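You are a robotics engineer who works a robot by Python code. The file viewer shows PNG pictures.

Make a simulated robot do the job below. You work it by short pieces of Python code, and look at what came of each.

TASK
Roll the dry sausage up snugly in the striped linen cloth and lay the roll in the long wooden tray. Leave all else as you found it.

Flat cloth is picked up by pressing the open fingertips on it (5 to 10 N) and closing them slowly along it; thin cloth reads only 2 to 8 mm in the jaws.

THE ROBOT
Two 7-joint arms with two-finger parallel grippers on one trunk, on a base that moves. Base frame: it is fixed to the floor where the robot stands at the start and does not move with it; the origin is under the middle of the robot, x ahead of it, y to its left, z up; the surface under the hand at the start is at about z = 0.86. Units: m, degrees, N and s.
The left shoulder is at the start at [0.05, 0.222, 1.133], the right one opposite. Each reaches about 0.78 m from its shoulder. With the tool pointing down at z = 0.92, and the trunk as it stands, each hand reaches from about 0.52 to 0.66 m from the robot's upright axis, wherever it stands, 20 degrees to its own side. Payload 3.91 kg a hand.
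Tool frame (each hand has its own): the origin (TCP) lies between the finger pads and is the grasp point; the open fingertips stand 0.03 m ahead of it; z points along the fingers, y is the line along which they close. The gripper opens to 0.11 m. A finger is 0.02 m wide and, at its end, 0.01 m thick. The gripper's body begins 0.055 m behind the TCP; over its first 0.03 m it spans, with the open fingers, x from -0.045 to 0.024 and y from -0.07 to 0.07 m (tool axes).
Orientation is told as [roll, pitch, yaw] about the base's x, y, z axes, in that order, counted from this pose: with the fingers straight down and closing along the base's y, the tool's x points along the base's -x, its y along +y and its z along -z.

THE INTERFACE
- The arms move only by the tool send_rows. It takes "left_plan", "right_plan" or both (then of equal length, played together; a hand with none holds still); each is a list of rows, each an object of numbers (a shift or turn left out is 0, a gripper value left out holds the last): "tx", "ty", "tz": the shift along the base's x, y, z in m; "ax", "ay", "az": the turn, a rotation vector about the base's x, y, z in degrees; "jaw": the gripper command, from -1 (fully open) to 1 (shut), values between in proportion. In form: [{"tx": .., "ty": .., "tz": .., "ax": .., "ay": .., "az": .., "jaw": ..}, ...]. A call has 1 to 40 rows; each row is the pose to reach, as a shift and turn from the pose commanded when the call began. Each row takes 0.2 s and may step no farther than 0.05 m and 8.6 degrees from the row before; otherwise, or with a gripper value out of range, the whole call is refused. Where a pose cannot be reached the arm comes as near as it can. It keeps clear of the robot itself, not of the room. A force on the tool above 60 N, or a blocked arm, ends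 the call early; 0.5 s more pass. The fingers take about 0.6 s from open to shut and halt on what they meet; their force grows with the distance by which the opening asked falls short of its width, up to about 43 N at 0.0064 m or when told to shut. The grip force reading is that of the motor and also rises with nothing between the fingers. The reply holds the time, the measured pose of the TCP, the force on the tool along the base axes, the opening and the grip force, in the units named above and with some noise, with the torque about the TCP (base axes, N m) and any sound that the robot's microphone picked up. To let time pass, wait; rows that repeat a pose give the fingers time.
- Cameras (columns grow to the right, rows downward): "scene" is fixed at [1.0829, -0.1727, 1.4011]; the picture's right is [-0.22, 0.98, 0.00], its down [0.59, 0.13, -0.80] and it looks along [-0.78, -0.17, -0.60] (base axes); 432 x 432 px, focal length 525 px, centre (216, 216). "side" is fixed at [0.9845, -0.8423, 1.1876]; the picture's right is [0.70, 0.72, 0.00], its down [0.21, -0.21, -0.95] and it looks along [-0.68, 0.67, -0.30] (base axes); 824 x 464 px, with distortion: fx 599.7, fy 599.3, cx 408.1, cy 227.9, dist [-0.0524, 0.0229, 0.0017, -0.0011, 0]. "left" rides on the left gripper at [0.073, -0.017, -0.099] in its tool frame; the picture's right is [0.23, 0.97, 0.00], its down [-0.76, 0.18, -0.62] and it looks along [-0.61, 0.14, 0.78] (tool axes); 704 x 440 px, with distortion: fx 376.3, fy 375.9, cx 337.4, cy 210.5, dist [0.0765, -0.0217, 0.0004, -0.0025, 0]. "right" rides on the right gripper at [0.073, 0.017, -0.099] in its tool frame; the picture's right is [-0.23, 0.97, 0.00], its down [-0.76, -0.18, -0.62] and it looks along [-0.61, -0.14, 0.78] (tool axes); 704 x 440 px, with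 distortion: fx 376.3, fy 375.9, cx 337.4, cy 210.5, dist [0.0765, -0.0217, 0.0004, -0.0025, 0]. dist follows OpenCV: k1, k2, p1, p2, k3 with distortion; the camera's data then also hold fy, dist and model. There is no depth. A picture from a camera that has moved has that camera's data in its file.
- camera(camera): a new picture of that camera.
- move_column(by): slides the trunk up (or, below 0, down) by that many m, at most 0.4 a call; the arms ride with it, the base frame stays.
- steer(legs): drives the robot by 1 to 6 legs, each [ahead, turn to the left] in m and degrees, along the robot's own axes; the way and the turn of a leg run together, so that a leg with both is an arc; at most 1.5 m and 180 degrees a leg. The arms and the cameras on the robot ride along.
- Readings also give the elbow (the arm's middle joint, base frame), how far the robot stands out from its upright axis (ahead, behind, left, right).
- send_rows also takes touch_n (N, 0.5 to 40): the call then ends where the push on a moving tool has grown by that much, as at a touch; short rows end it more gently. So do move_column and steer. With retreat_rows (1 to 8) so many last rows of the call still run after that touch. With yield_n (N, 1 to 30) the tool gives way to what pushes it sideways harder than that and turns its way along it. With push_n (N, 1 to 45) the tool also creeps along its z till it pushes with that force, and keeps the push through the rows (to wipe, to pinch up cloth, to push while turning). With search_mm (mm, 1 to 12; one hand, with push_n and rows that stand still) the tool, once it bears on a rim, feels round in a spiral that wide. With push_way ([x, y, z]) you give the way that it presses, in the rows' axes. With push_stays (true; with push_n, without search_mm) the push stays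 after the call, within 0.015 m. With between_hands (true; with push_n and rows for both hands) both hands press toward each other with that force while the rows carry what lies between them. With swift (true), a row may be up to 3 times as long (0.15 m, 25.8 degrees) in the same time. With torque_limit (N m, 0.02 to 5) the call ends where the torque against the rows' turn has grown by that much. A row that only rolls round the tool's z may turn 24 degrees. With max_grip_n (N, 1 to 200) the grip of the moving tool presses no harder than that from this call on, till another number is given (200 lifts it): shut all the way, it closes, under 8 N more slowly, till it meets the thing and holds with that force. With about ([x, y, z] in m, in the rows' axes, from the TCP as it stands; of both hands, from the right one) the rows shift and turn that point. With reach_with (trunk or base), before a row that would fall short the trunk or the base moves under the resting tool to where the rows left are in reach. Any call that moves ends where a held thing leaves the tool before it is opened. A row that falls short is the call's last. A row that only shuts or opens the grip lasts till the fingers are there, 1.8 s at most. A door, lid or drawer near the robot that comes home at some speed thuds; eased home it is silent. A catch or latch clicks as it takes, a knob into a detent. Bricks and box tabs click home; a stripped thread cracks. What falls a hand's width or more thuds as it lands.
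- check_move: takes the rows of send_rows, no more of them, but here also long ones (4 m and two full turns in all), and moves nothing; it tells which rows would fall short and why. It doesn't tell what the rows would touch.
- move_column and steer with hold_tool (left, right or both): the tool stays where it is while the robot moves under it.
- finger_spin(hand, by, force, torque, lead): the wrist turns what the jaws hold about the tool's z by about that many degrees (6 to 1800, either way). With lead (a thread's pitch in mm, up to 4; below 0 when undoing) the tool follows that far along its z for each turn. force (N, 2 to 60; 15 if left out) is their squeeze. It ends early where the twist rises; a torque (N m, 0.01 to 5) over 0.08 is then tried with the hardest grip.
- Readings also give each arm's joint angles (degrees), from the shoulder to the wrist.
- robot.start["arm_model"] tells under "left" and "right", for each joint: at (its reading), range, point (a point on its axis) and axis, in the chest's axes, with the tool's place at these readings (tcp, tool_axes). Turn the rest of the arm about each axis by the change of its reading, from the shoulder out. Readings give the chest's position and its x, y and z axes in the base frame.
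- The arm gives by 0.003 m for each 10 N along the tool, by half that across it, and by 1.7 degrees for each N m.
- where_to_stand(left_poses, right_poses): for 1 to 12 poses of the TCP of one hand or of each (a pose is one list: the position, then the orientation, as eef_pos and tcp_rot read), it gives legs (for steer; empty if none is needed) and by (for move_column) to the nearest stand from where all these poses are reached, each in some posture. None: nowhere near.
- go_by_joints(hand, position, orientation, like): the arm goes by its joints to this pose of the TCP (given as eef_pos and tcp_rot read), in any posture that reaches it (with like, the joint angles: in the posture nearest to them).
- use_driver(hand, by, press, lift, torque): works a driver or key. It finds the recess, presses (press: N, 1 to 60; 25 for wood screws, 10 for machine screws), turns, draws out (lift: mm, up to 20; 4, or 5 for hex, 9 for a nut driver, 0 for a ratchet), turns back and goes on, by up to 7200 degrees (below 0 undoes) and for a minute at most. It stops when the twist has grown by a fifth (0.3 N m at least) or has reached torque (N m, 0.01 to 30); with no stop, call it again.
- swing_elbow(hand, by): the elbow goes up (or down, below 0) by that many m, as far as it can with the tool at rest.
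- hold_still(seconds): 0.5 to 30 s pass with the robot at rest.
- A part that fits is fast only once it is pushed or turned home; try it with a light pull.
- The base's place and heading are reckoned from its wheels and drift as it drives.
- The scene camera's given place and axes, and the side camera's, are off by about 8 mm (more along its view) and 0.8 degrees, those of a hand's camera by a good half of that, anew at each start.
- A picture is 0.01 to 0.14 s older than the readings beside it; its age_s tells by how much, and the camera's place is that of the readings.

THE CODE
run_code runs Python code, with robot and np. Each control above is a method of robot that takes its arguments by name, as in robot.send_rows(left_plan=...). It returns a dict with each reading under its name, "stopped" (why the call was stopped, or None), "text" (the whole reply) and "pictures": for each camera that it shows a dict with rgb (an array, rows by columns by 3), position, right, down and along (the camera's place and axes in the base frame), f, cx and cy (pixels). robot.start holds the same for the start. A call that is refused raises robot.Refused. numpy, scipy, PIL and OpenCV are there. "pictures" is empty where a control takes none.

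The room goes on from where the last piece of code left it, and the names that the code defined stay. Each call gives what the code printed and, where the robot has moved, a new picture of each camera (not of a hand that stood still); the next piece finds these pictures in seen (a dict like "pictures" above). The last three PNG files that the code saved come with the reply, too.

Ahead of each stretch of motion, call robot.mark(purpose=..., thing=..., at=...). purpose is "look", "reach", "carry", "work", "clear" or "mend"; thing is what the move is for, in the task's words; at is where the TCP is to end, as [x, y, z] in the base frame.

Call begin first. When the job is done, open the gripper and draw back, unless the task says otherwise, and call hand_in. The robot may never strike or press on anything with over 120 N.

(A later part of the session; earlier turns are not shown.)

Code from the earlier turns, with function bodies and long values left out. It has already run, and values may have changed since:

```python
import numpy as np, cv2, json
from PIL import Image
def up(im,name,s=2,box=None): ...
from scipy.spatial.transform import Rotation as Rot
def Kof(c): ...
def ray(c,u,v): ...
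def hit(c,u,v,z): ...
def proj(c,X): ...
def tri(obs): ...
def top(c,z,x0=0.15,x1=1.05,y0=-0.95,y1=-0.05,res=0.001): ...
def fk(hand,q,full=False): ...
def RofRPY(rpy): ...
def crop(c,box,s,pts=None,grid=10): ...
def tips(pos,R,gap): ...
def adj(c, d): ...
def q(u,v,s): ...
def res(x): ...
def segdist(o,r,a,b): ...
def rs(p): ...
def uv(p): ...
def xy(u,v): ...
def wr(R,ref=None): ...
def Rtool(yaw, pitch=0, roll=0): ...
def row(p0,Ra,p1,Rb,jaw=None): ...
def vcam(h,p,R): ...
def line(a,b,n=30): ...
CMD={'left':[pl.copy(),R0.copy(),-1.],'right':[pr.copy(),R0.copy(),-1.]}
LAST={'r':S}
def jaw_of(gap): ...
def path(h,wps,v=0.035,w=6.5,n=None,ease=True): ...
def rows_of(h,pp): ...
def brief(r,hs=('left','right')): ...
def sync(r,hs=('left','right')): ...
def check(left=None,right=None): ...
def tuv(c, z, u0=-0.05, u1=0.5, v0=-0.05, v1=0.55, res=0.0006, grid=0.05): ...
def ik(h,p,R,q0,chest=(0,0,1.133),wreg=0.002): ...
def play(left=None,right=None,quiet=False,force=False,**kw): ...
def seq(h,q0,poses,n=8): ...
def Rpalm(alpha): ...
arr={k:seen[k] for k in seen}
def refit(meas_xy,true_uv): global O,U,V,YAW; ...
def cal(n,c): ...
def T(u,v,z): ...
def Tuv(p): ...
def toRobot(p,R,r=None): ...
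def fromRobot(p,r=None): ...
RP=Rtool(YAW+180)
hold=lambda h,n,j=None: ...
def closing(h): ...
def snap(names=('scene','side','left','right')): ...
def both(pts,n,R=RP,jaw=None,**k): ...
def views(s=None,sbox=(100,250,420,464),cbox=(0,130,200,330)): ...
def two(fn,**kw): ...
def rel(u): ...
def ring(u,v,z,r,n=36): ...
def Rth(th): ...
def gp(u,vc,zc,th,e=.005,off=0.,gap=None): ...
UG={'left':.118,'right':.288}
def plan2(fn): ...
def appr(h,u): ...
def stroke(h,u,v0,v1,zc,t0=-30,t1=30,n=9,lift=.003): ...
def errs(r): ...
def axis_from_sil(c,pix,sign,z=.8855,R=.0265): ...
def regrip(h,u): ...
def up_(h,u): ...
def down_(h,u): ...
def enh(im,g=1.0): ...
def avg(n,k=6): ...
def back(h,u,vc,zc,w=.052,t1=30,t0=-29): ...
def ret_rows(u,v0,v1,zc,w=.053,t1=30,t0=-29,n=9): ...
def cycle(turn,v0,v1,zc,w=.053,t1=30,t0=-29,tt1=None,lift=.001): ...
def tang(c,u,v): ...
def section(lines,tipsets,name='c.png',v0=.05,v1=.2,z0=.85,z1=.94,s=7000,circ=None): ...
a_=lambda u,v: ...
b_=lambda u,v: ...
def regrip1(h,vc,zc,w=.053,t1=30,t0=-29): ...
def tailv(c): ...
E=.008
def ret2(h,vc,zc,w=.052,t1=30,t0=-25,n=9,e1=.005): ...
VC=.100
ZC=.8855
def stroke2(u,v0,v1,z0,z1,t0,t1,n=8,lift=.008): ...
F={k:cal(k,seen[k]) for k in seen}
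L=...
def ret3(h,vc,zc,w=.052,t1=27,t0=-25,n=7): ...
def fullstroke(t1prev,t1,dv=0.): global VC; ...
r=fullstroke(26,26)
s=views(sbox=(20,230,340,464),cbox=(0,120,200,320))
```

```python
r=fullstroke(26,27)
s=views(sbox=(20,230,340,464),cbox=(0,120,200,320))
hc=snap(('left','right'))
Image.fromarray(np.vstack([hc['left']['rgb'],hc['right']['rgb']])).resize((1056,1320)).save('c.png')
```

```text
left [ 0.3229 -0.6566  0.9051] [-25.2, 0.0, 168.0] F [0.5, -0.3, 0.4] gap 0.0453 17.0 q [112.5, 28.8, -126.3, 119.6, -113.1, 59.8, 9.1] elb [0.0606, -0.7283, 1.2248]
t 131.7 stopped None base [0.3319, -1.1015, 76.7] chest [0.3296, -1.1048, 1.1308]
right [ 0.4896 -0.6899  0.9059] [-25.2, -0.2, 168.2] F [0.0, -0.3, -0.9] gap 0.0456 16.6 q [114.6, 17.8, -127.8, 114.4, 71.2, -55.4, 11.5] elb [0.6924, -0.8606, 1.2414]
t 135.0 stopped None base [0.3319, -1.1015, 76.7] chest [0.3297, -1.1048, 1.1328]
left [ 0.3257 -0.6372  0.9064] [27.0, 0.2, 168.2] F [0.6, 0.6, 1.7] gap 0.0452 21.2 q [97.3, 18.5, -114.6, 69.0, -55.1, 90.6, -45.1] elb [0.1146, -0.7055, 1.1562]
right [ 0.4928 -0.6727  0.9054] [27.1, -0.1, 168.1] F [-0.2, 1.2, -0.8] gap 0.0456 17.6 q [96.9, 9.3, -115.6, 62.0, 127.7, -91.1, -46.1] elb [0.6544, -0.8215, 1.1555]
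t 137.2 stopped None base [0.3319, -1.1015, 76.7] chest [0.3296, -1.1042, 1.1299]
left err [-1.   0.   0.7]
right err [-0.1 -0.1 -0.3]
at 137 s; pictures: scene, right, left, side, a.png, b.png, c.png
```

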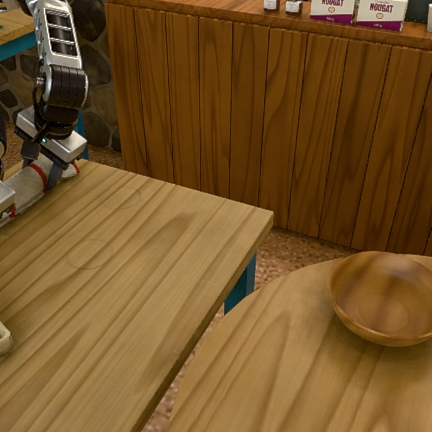

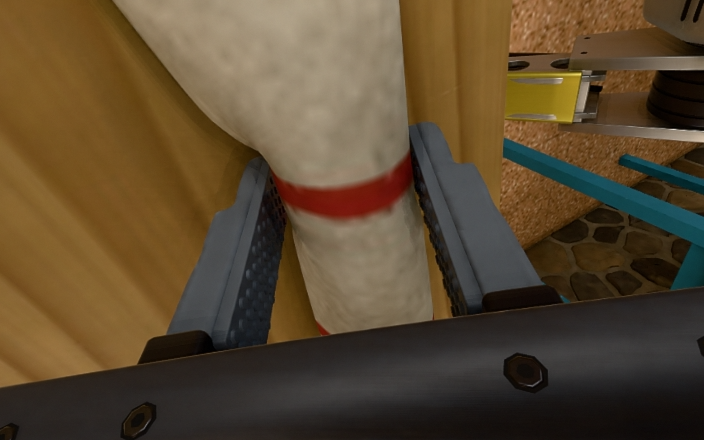

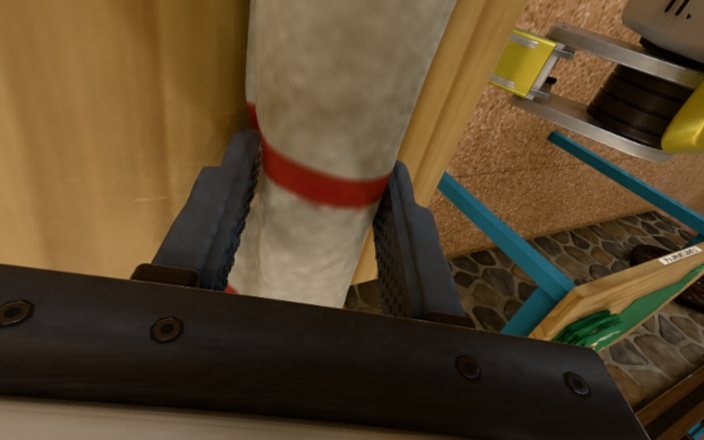

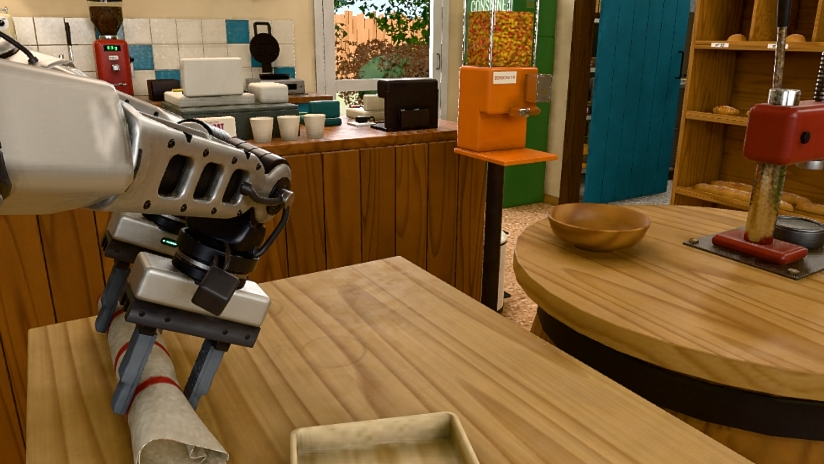

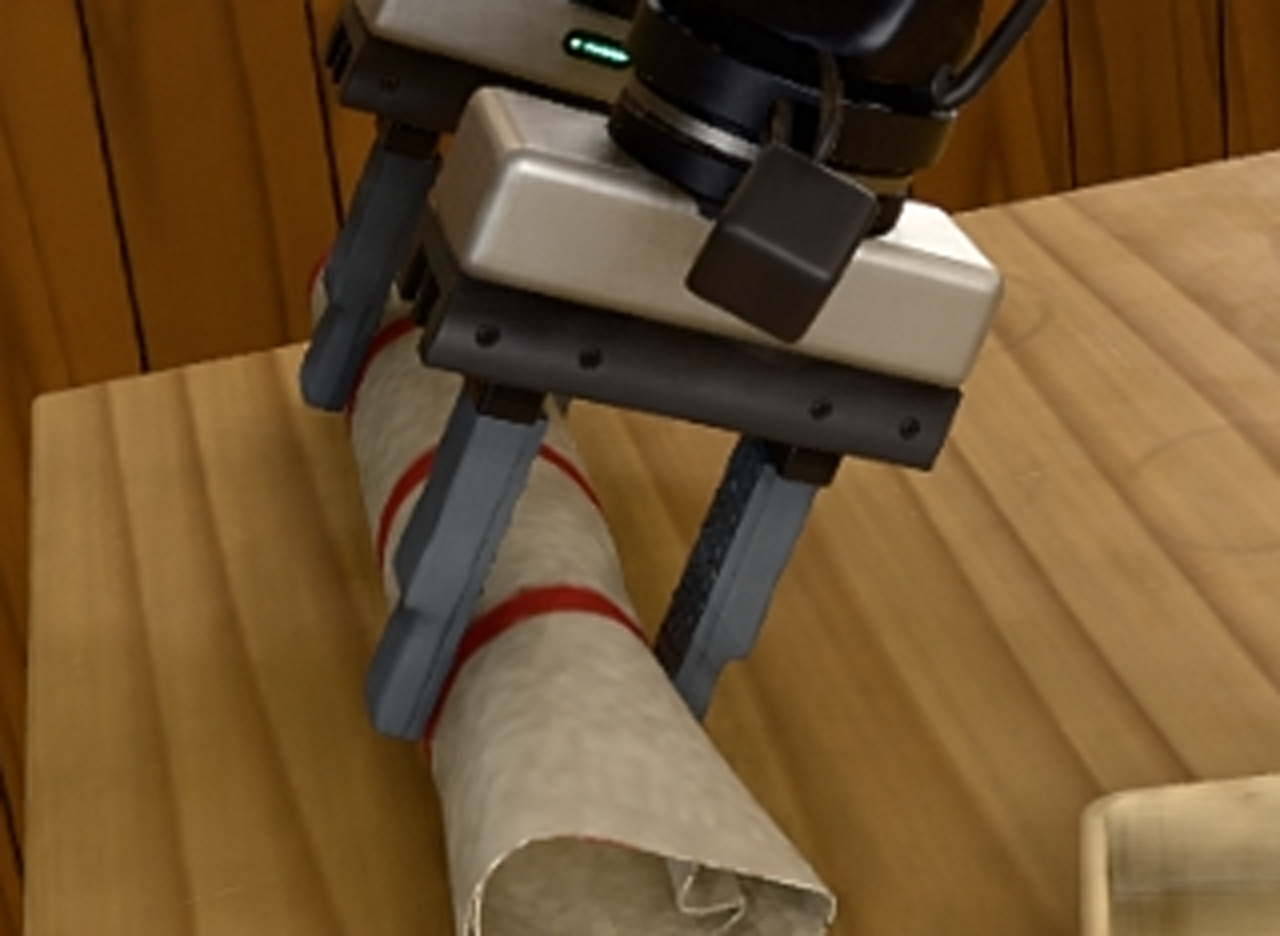

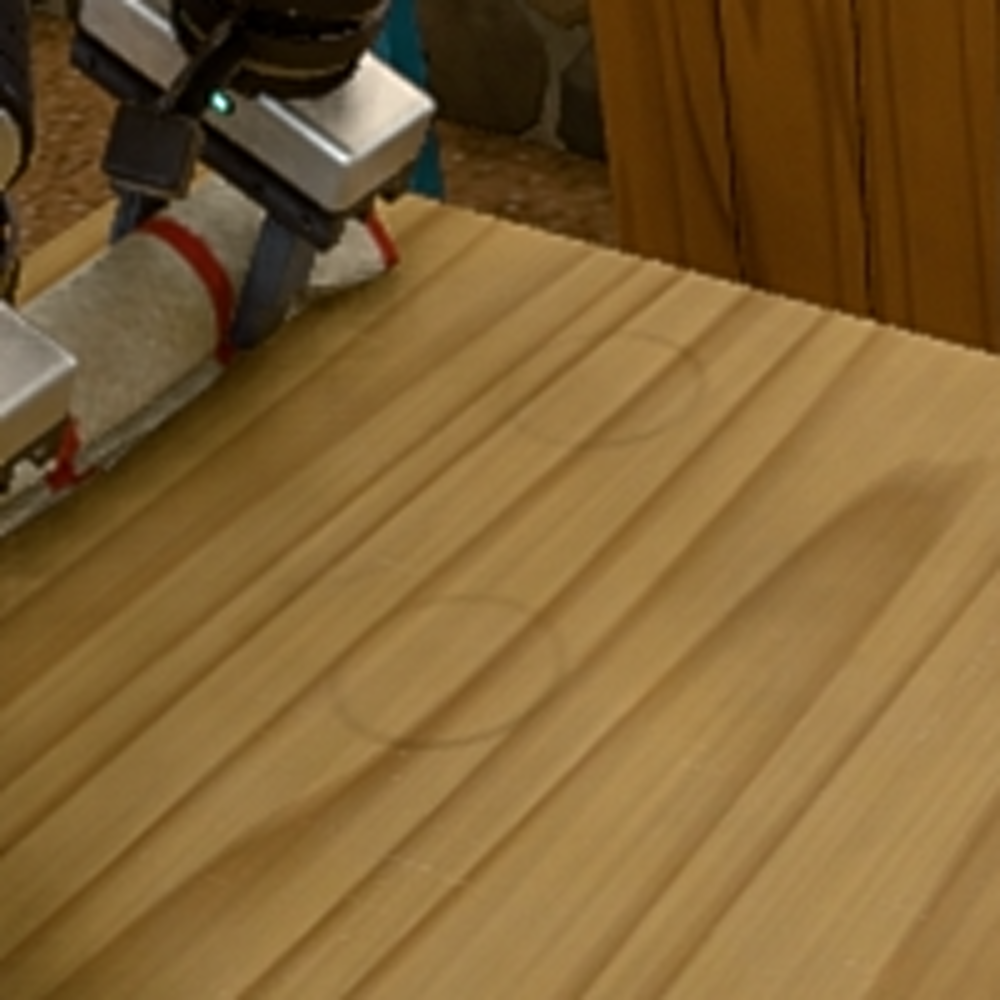

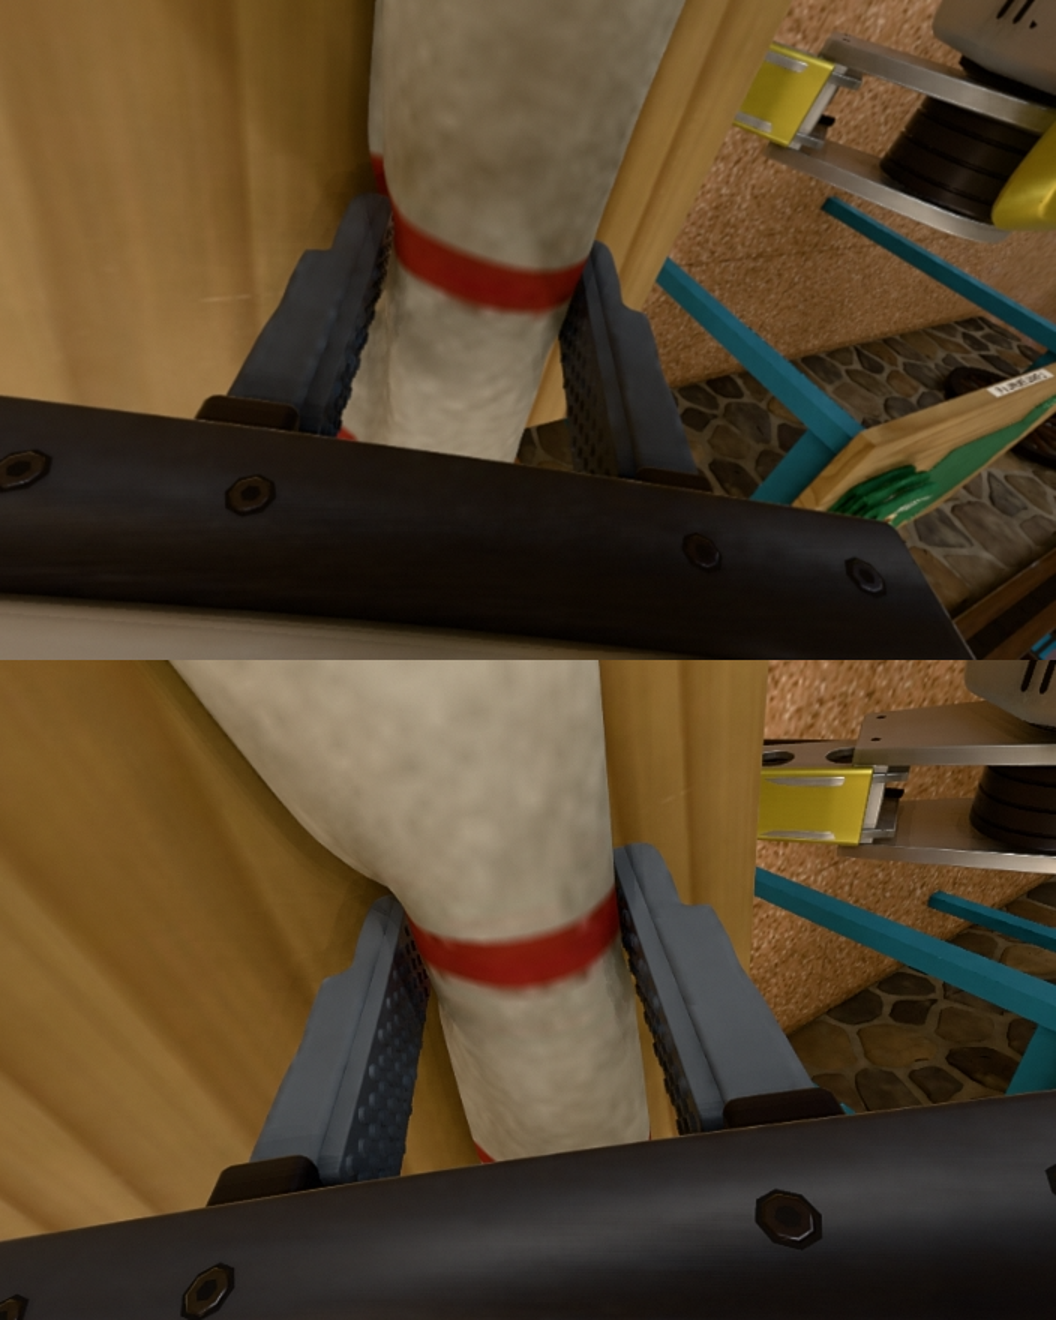

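```python
print('tail',[Tuv(hit(s['scene'],*b_(u,v),.86))[:2] for u,v in[(228,362),(110,470),(5,535)]])
def settle(h,u):
    p,R,_=CMD[h]; out=[(p,R,jaw_of(.051))]
    for vc,t,g in [(.102,26,.056),(.106,24,.061),(.110,21,.066),(.115,17,.070),(.120,12,.074),(.124,6,.079),(.126,0,.084)]:
        out.append(gp(u,vc,ZC+.002,t,e=E,gap=g))
    return out
robot.mark(purpose='work',thing='the roll',at=list(map(float,gp(UG['right'],.126,ZC+.002,0,e=E)[0])))
r=play(**plan2(settle)); errs(r)
s=views(sbox=(40,230,360,464),cbox=(0,120,200,320))
```

```text
tail [array([0.1279, 0.1188]), array([0.1986, 0.1261]), array([0.2424, 0.1199])]
left [ 0.3309 -0.6221  0.9091] [-0.3, 0.0, 168.1] F [1.1, -0.3, 0.7] gap 0.0838 0.4 q [107.4, 24.9, -120.2, 92.1, -74.0, 67.5, -28.8] elb [0.0779, -0.7204, 1.2026]
right [ 0.4964 -0.6576  0.9079] [0.0, -0.2, 168.3] F [-0.1, -1.1, 0.4] gap 0.0836 0.5 q [107.0, 16.1, -120.2, 86.4, 109.5, -66.6, -29.5] elb [0.6856, -0.8499, 1.2059]
t 139.5 stopped None base [0.3319, -1.1015, 76.7] chest [0.3296, -1.1043, 1.13]
left err [ 1.  -0.4  0.1]
right err [ 0.3 -0.8 -1.1]
at 140 s; pictures: scene, right, left, side, a.png, b.png
```

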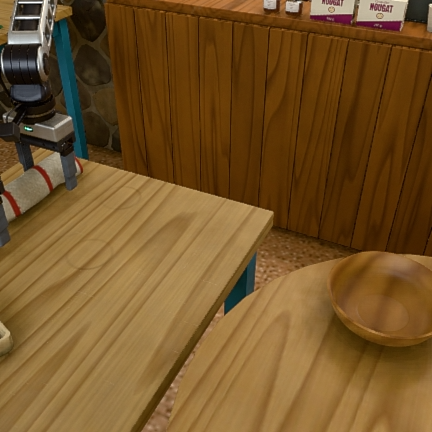

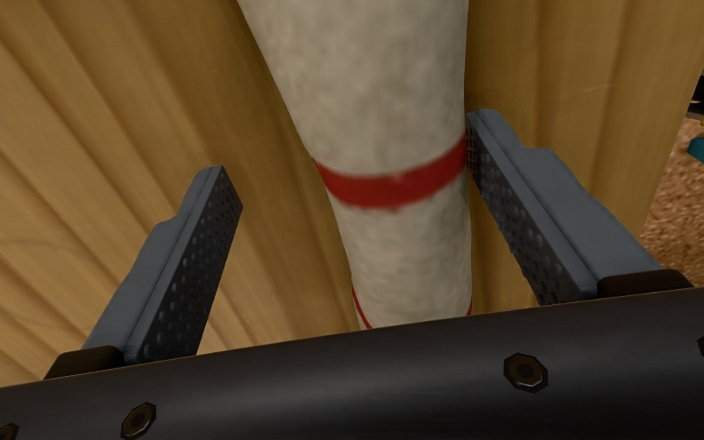

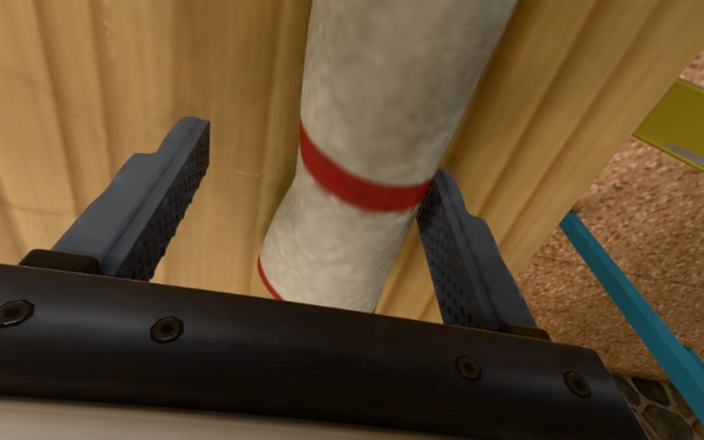

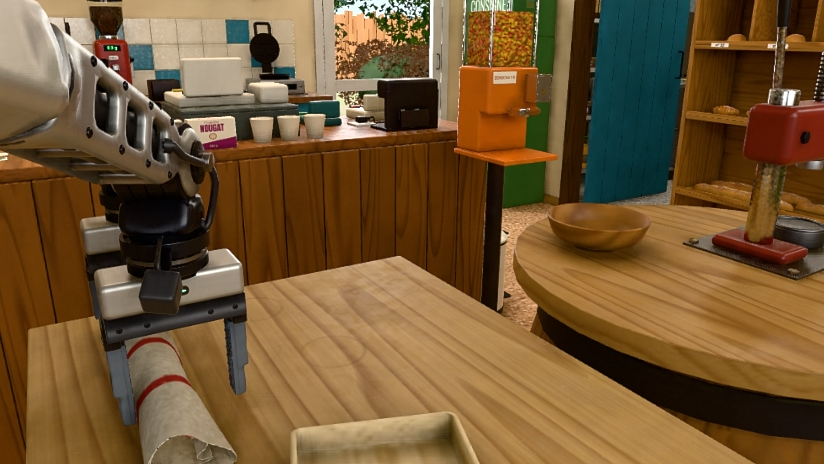

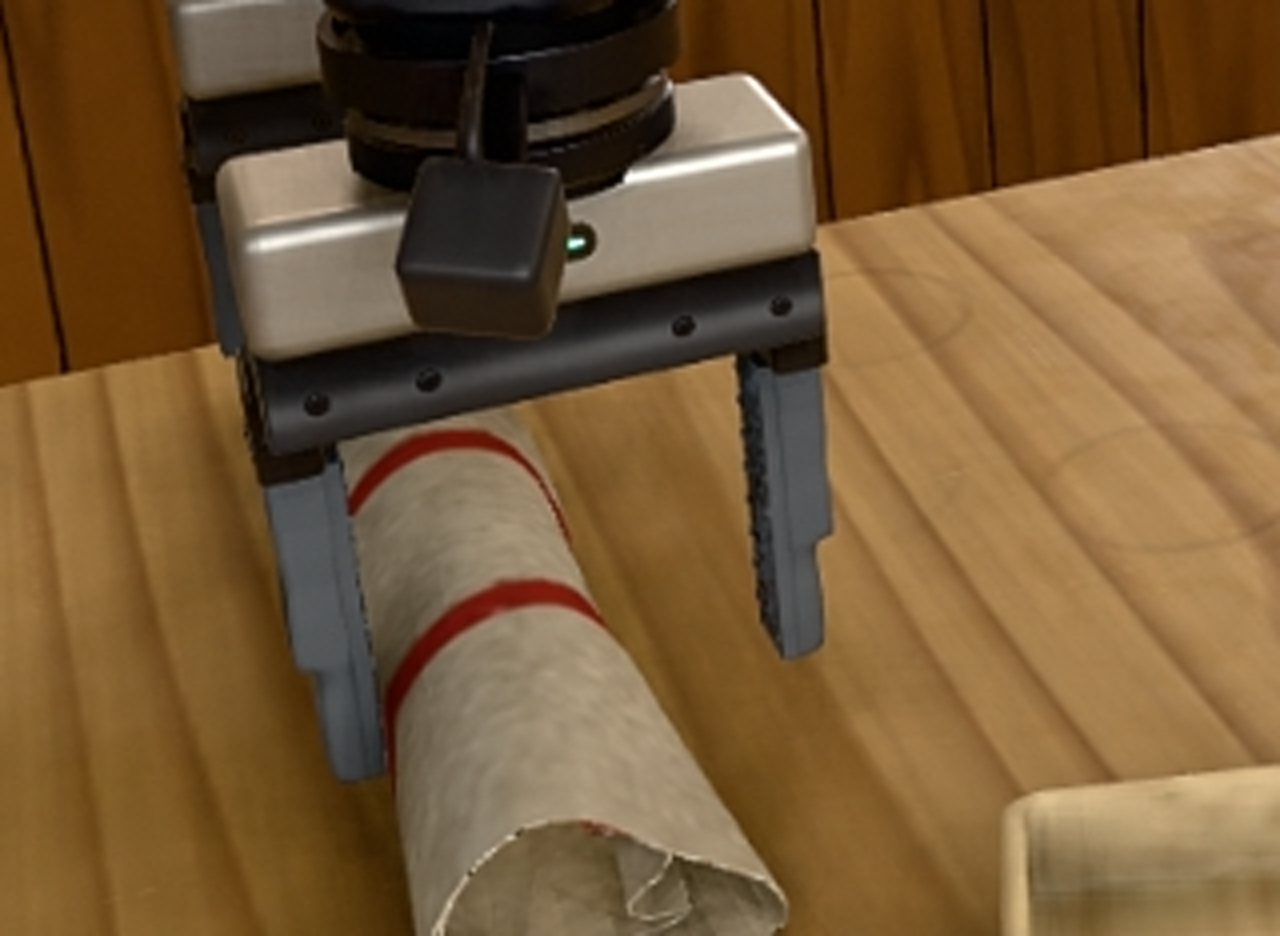

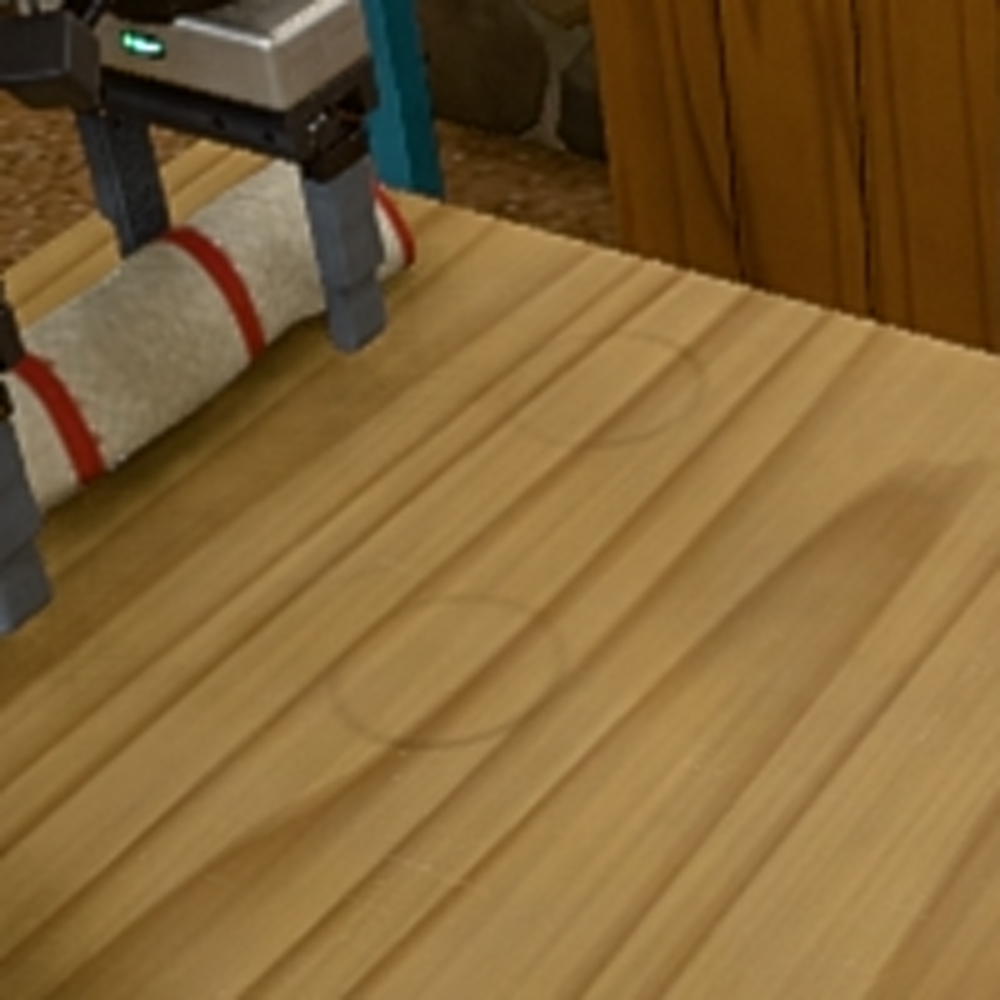

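```python
park=T(-.03,.07,1.03)
lp=path('left',[(T(.116,.114,.915),RP,jaw_of(.086)),(T(.10,.11,.965),RP,jaw_of(.095)),(park,RP,-1.)],n=10)
rp=[gp(u,v,ZC+dz,0,e=E,gap=.088) for u,v,dz in [(.288,.120,.002),(.288,.114,.004),(.288,.112,.005),(.286,.112,.005),(.279,.112,.005),(.265,.112,.005),(.247,.112,.005),(.228,.112,.004),(.212,.112,.003),(.204,.112,.002)]]
print([round(Tuv(b[0])[0]-Tuv(a[0])[0],3) for a,b in zip(lp,rp)])
robot.mark(purpose='reach',thing='the roll',at=list(map(float,T(.204,.112,.896))))
r=play(left=lp,right=rp); errs(r)
s=views(sbox=(40,230,360,464),cbox=(0,120,200,320))
```

```text
[np.float64(0.173), np.float64(0.179), np.float64(0.185), np.float64(0.194), np.float64(0.202), np.float64(0.207), np.float64(0.21), np.float64(0.214), np.float64(0.221), np.float64(0.234)]
left [ 0.1743 -0.6453  1.0313] [0.0, 0.2, 167.9] F [0.2, 0.4, 0.3] gap 0.1098 0.1 q [126.9, 55.3, -118.8, 108.6, -70.1, 86.1, -41.5] elb [-0.0702, -0.803, 1.234]
right [ 0.411  -0.6514  0.9074] [0.1, -0.2, 168.3] F [0.1, 0.5, 0.6] gap 0.0876 0.0 q [104.7, 3.2, -117.1, 78.7, 111.2, -68.1, -23.6] elb [0.6236, -0.8224, 1.198]
t 142.1 stopped None base [0.3319, -1.1015, 76.7] chest [0.3298, -1.1041, 1.1304]
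left err [0.6 0.5 1.3]
right err [-0.6  1.5 -1.6]
at 142 s; pictures: scene, right, left, side, a.png, b.png
```

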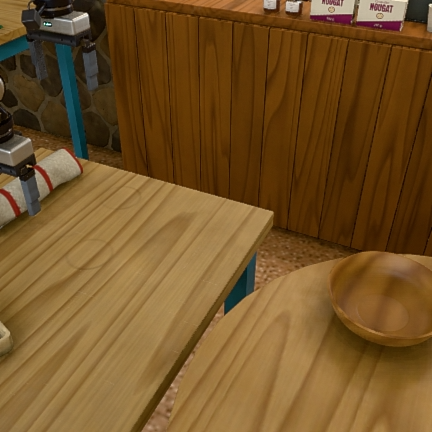

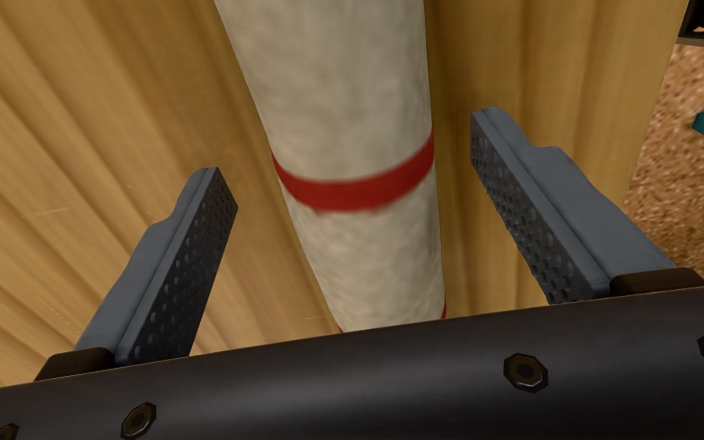

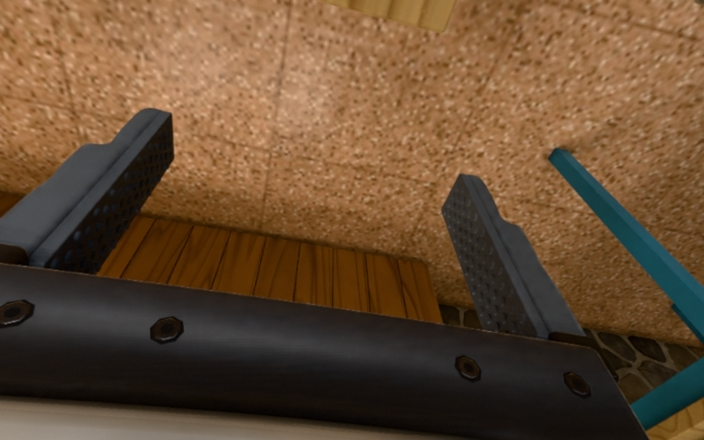

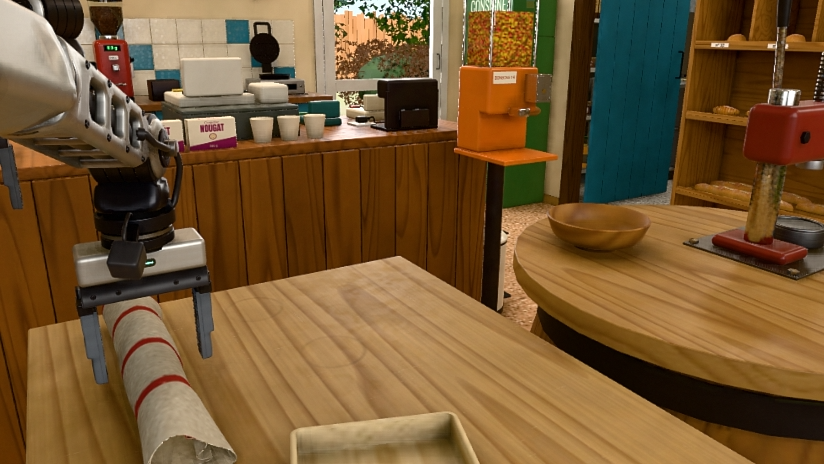

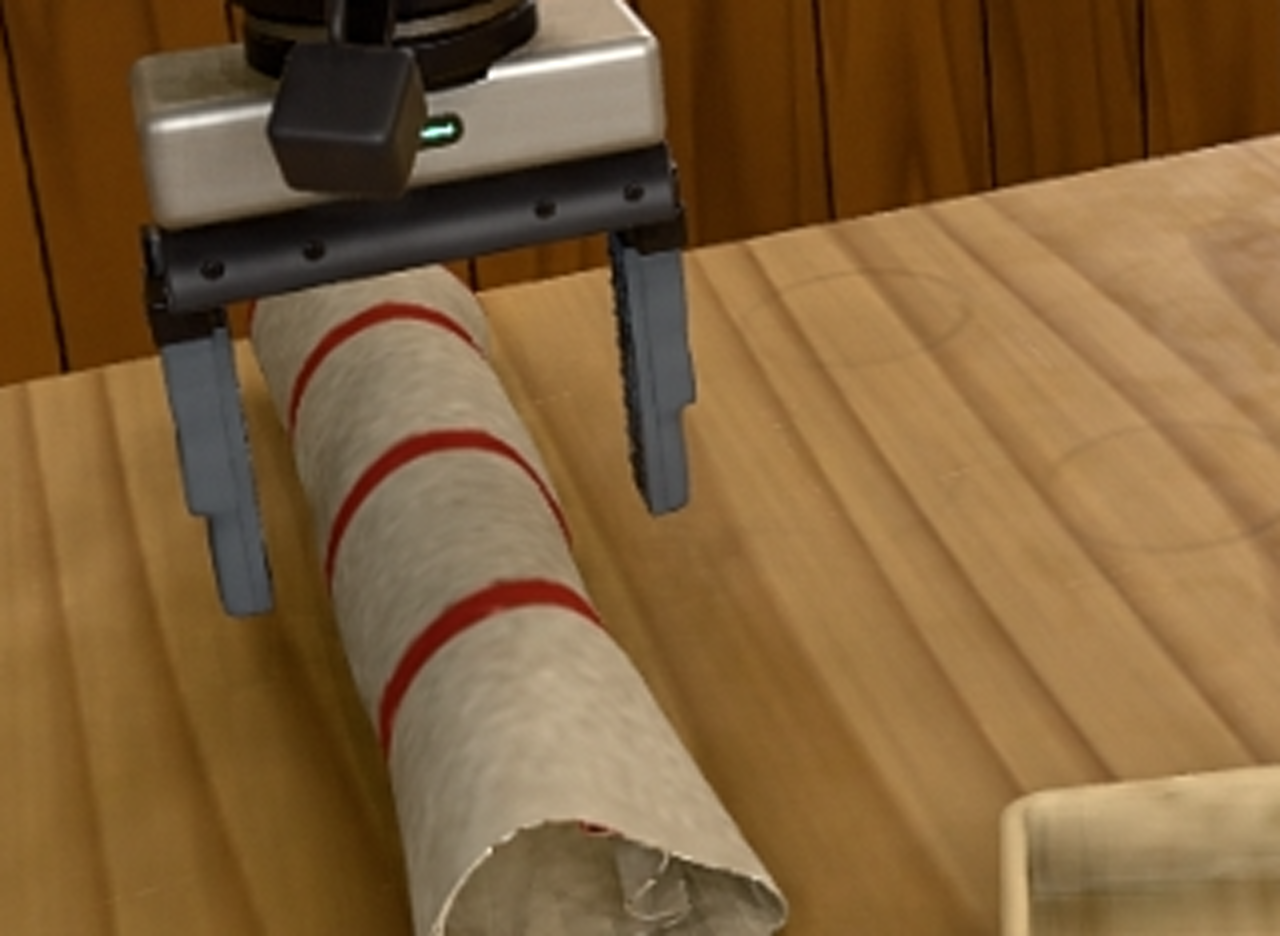

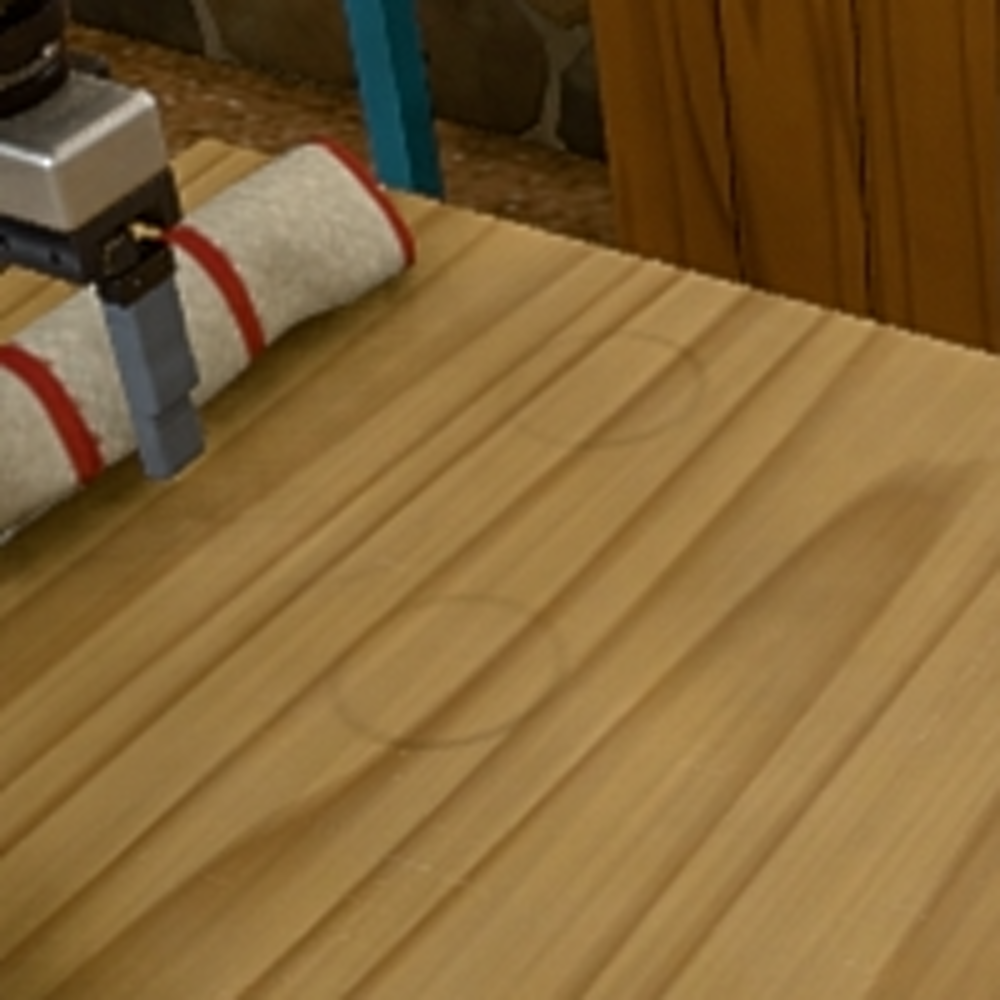

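```python
F={k:cal(k,seen[k]) for k in seen}
print('rear',axis_from_sil(F['right'],[(424,5),(434,150),(445,300)],1),'front',axis_from_sil(F['right'],[(216,5),(273,153),(335,320)],-1))
print('left end',Tuv(hit(F['scene'],*b_(412,258),.875)),'right end',Tuv(hit(F['side'],40+785/4,230+905/4,.875)))
ca=cal('right',arr['right'])
Image.fromarray(tuv(ca,.887,u0=.35,u1=.87,v0=.0,v1=.38,res=.0005,grid=.02)).save('a.png')
Image.fromarray(tuv(cal('side',seen['side']),.887,u0=.35,u1=.6,v0=.15,v1=.38,res=.0005,grid=.02)).save('b.png')
```

```text
rear [(np.float64(0.252), np.float64(0.1082)), (np.float64(0.209), np.float64(0.1084)), (np.float64(0.128), np.float64(0.1093))] front [(np.float64(0.264), np.float64(0.1055)), (np.float64(0.22), np.float64(0.106)), (np.float64(0.125), np.float64(0.1075))]
left end [0.0582 0.1521 0.875 ] right end [0.3785 0.1483 0.875 ]
at 142 s; pictures: a.png, b.png
```

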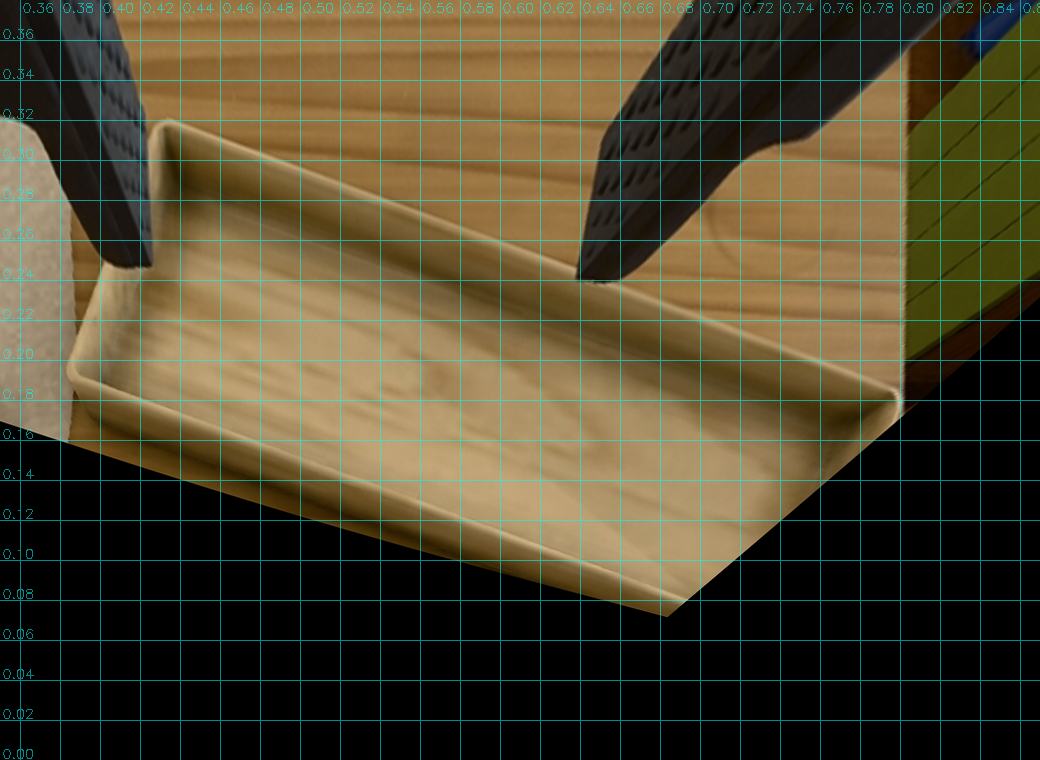

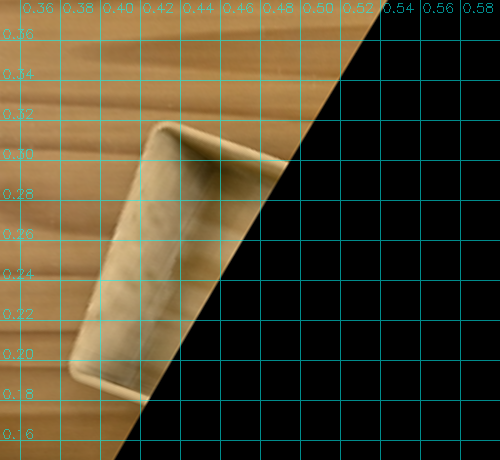

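```python
VC=.1075;ZC=.8858;UM=.203;EC=.011;TH=-21
sync(LAST['r'],('right',))
pp=[gp(UM,v,ZC+dz,t,e=e,gap=g) for v,dz,t,e,g in [(.110,.001,-6,.009,.083),(.1085,0,-12,.010,.076),(.1075,0,-17,EC,.069),(.1075,0,TH,EC,.063)]]
pp.append((pp[-1][0],pp[-1][1],1.0))
robot.mark(purpose='reach',thing='the roll',at=list(map(float,pp[-1][0])))
r=play(right=pp,max_grip_n=20); errs(r)
assert r['right_finger_force']>8 and r['right_finger_gap']>.043
TY=-20.0; TC=np.array([.595,.1875]); ta=np.array([np.cos(np.radians(TY)),np.sin(np.radians(TY))]); tn_=np.array([-ta[1],ta[0]])
def rollpose(u,v,z,yaw,th=TH,gap=None,e=EC,off=0.):
    p,R,j=gp(u,v,z,th,e=e,off=off,gap=gap); c=T(u,v,z); Rz=Rot.from_euler('z',yaw,degrees=True).as_matrix()
    return (c+Rz@(p-c),Rz@R,j)
def intray(n,z,**k): return rollpose(*(TC+n*tn_),z,TY,**k)
robot.mark(purpose='carry',thing='the roll',at=list(map(float,intray(0,.891)[0])))
r=play(right=path('right',[rollpose(UM+.002,VC,ZC+.025,0),rollpose(UM+.015,VC+.003,ZC+.07,-1)],n=6))
s=views(sbox=(40,200,360,464),cbox=(0,100,200,300))
```

```text
right [ 0.4089 -0.6646  0.9035] [-21.5, -0.1, 167.6] F [-0.3, -0.5, -0.2] gap 0.0502 16.6 q [114.2, 1.0, -126.0, 98.9, 86.8, -53.6, 7.4] elb [0.614, -0.8354, 1.245]
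t 144.3 stopped None base [0.3319, -1.1015, 76.7] chest [0.3304, -1.1036, 1.1324]
left err [0.3 0.4 1.3]
right err [ 1.1 -0.7  0.4]
right [ 0.4244 -0.6642  0.9744] [-21.1, 0.0, 166.6] F [-0.6, 0.6, -3.0] gap 0.0502 17.4 q [121.6, 6.8, -120.7, 100.9, 95.8, -59.4, -0.3] elb [0.6338, -0.8596, 1.2789]
t 146.0 stopped None base [0.3319, -1.1015, 76.7] chest [0.3298, -1.1041, 1.1305]
at 146 s; pictures: scene, right, side, a.png, b.png
```

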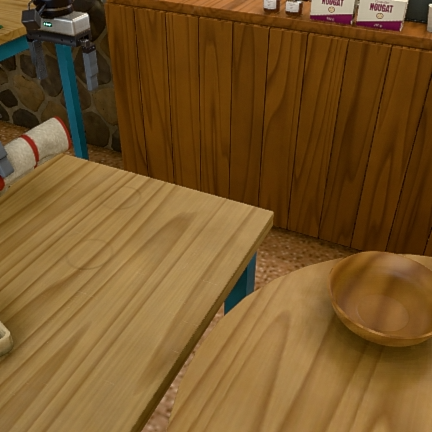

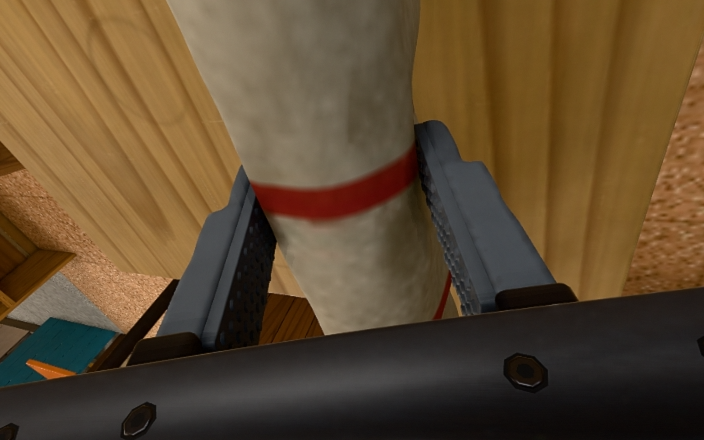

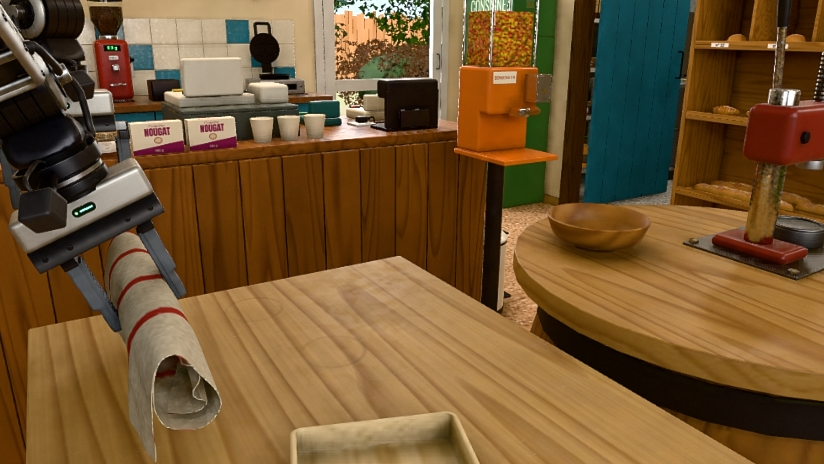

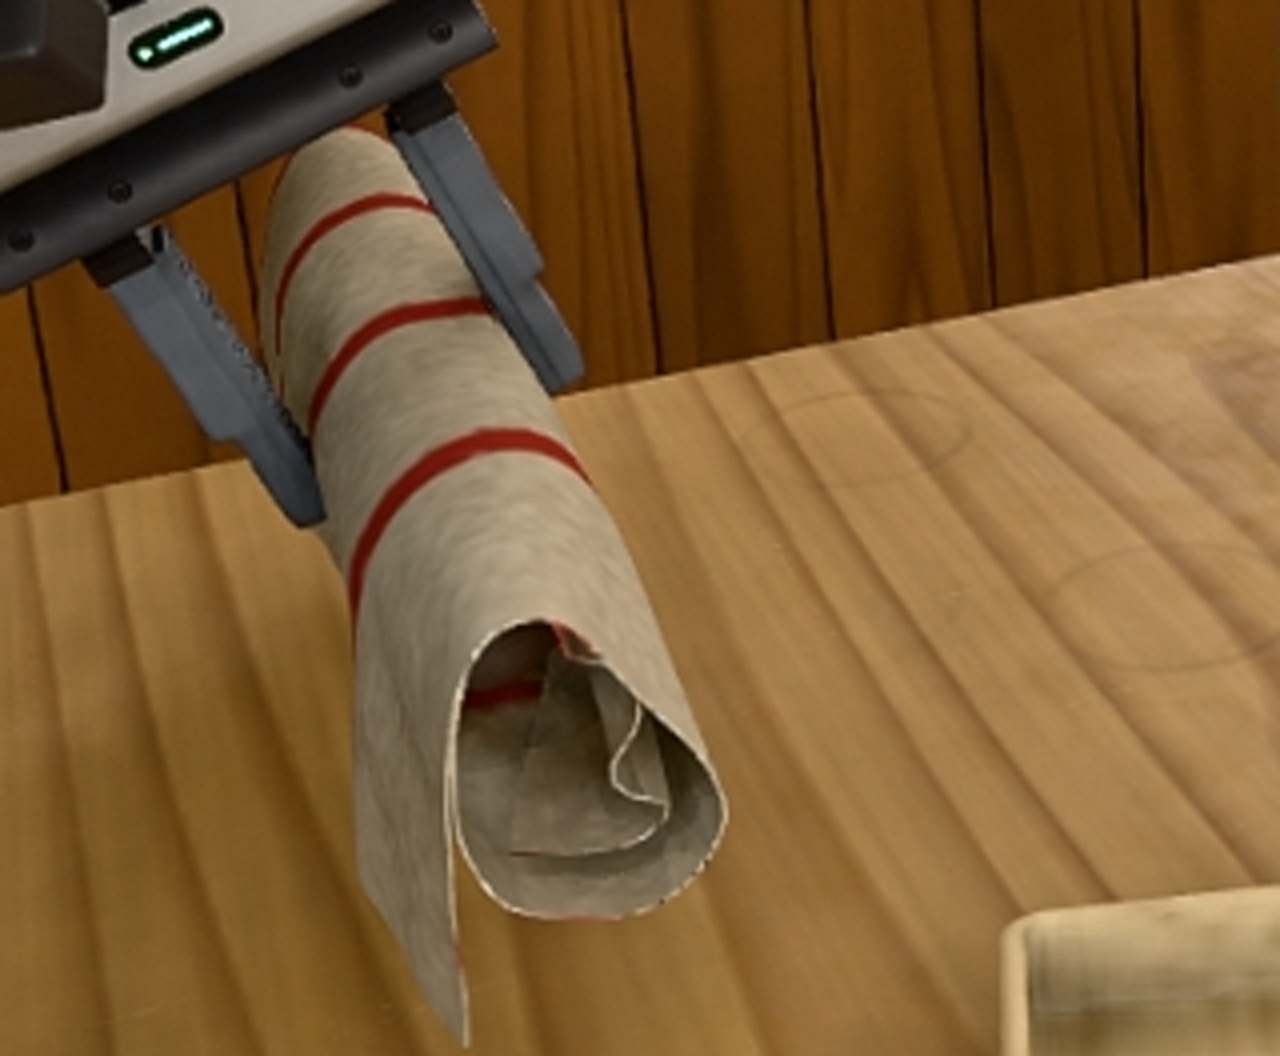

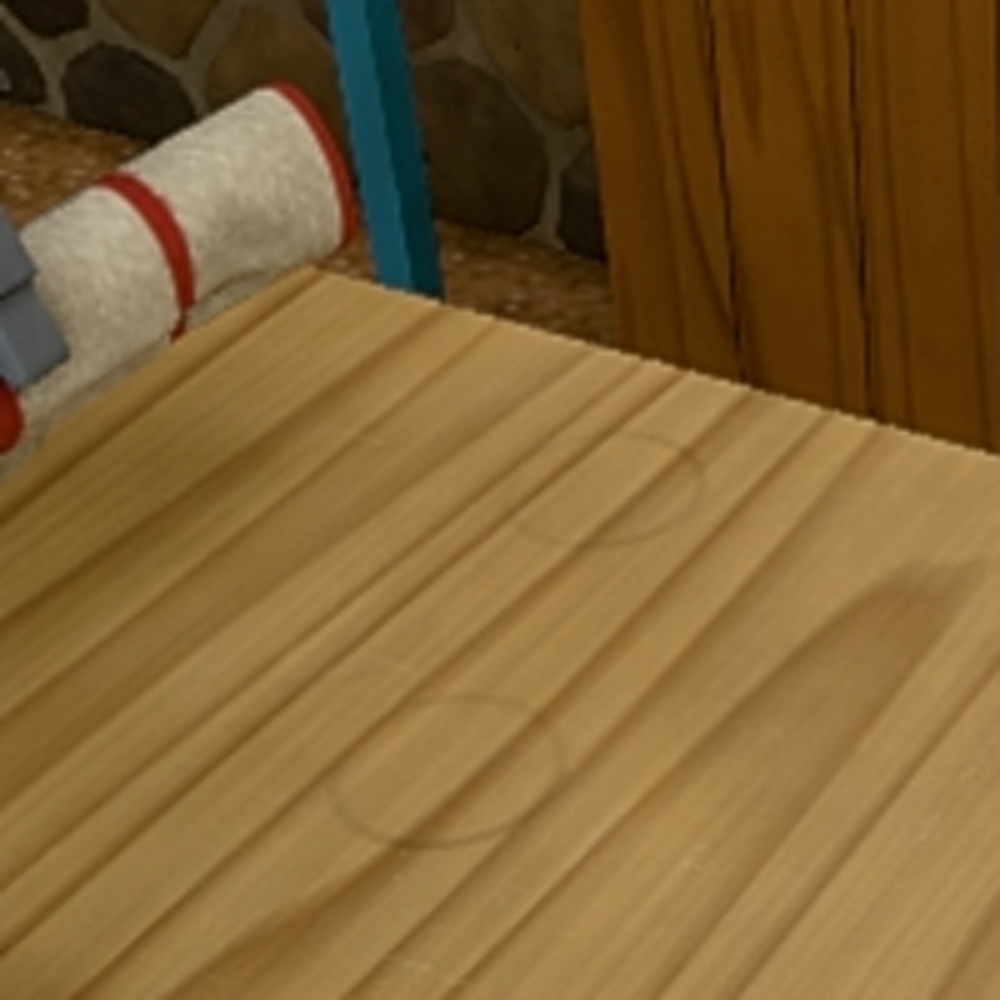

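```python
o,d=tang(s['side'],40+467/4,200+1045/4); print('tail corner',o+d*(.385-o[0])/d[0])
o,d=tang(s['side'],40+590/4,200+918/4); print('tube bottom',o+d*(.385-o[0])/d[0])
o,d=tang(s['side'],40+727/4,200+815/4); print('tube front',o+d*(.385-o[0])/d[0])
pp=path('right',[rollpose(.30,.135,.972,-5),rollpose(.50,.20,.972,-16),intray(.032,.950)],v=.028)
low=[intray(n,z) for n,z in [(.032,.938),(.031,.927),(.025,.917),(.016,.907),(.007,.900),(-.001,.897),(-.003,.889)]]
print(len(pp),check(right=pp+low))
r=play(right=pp); errs(r)
s=snap(('scene','side','right'))
rim=np.vstack([line(T(*(TC-.2*ta+k*.068*tn_),.887),T(*(TC+.2*ta+k*.068*tn_),.887),21) for k in(-1,1)]+[line(T(*(TC-.2*ta-.068*tn_),.887),T(*(TC-.2*ta+.068*tn_),.887),8)])
Image.fromarray(crop(s['right'],(0,0,704,440),2,rim)).save('a.png')
Image.fromarray(crop(s['side'],(200,200,700,464),3,rim)).save('b.png')
```

```text
tail corner [0.385  0.0904 0.8976]
tube bottom [0.385  0.1141 0.9162]
tube front [0.385  0.1403 0.9294]
17 every row is in reach
right [ 0.8238 -0.639   0.9667] [-20.9, 0.1, 147.9] F [0.5, -0.4, -3.1] gap 0.0502 16.6 q [113.5, 52.3, -123.7, 81.5, 90.8, -63.1, -42.5] elb [0.8194, -0.9783, 1.1954]
t 150.4 stopped None base [0.3319, -1.1015, 76.7] chest [0.3299, -1.1041, 1.1303]
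left err [0.4 0.5 1.2]
right err [ 1.  -0.1 -0.6]
at 151 s; pictures: scene, right, side, a.png, b.png
```

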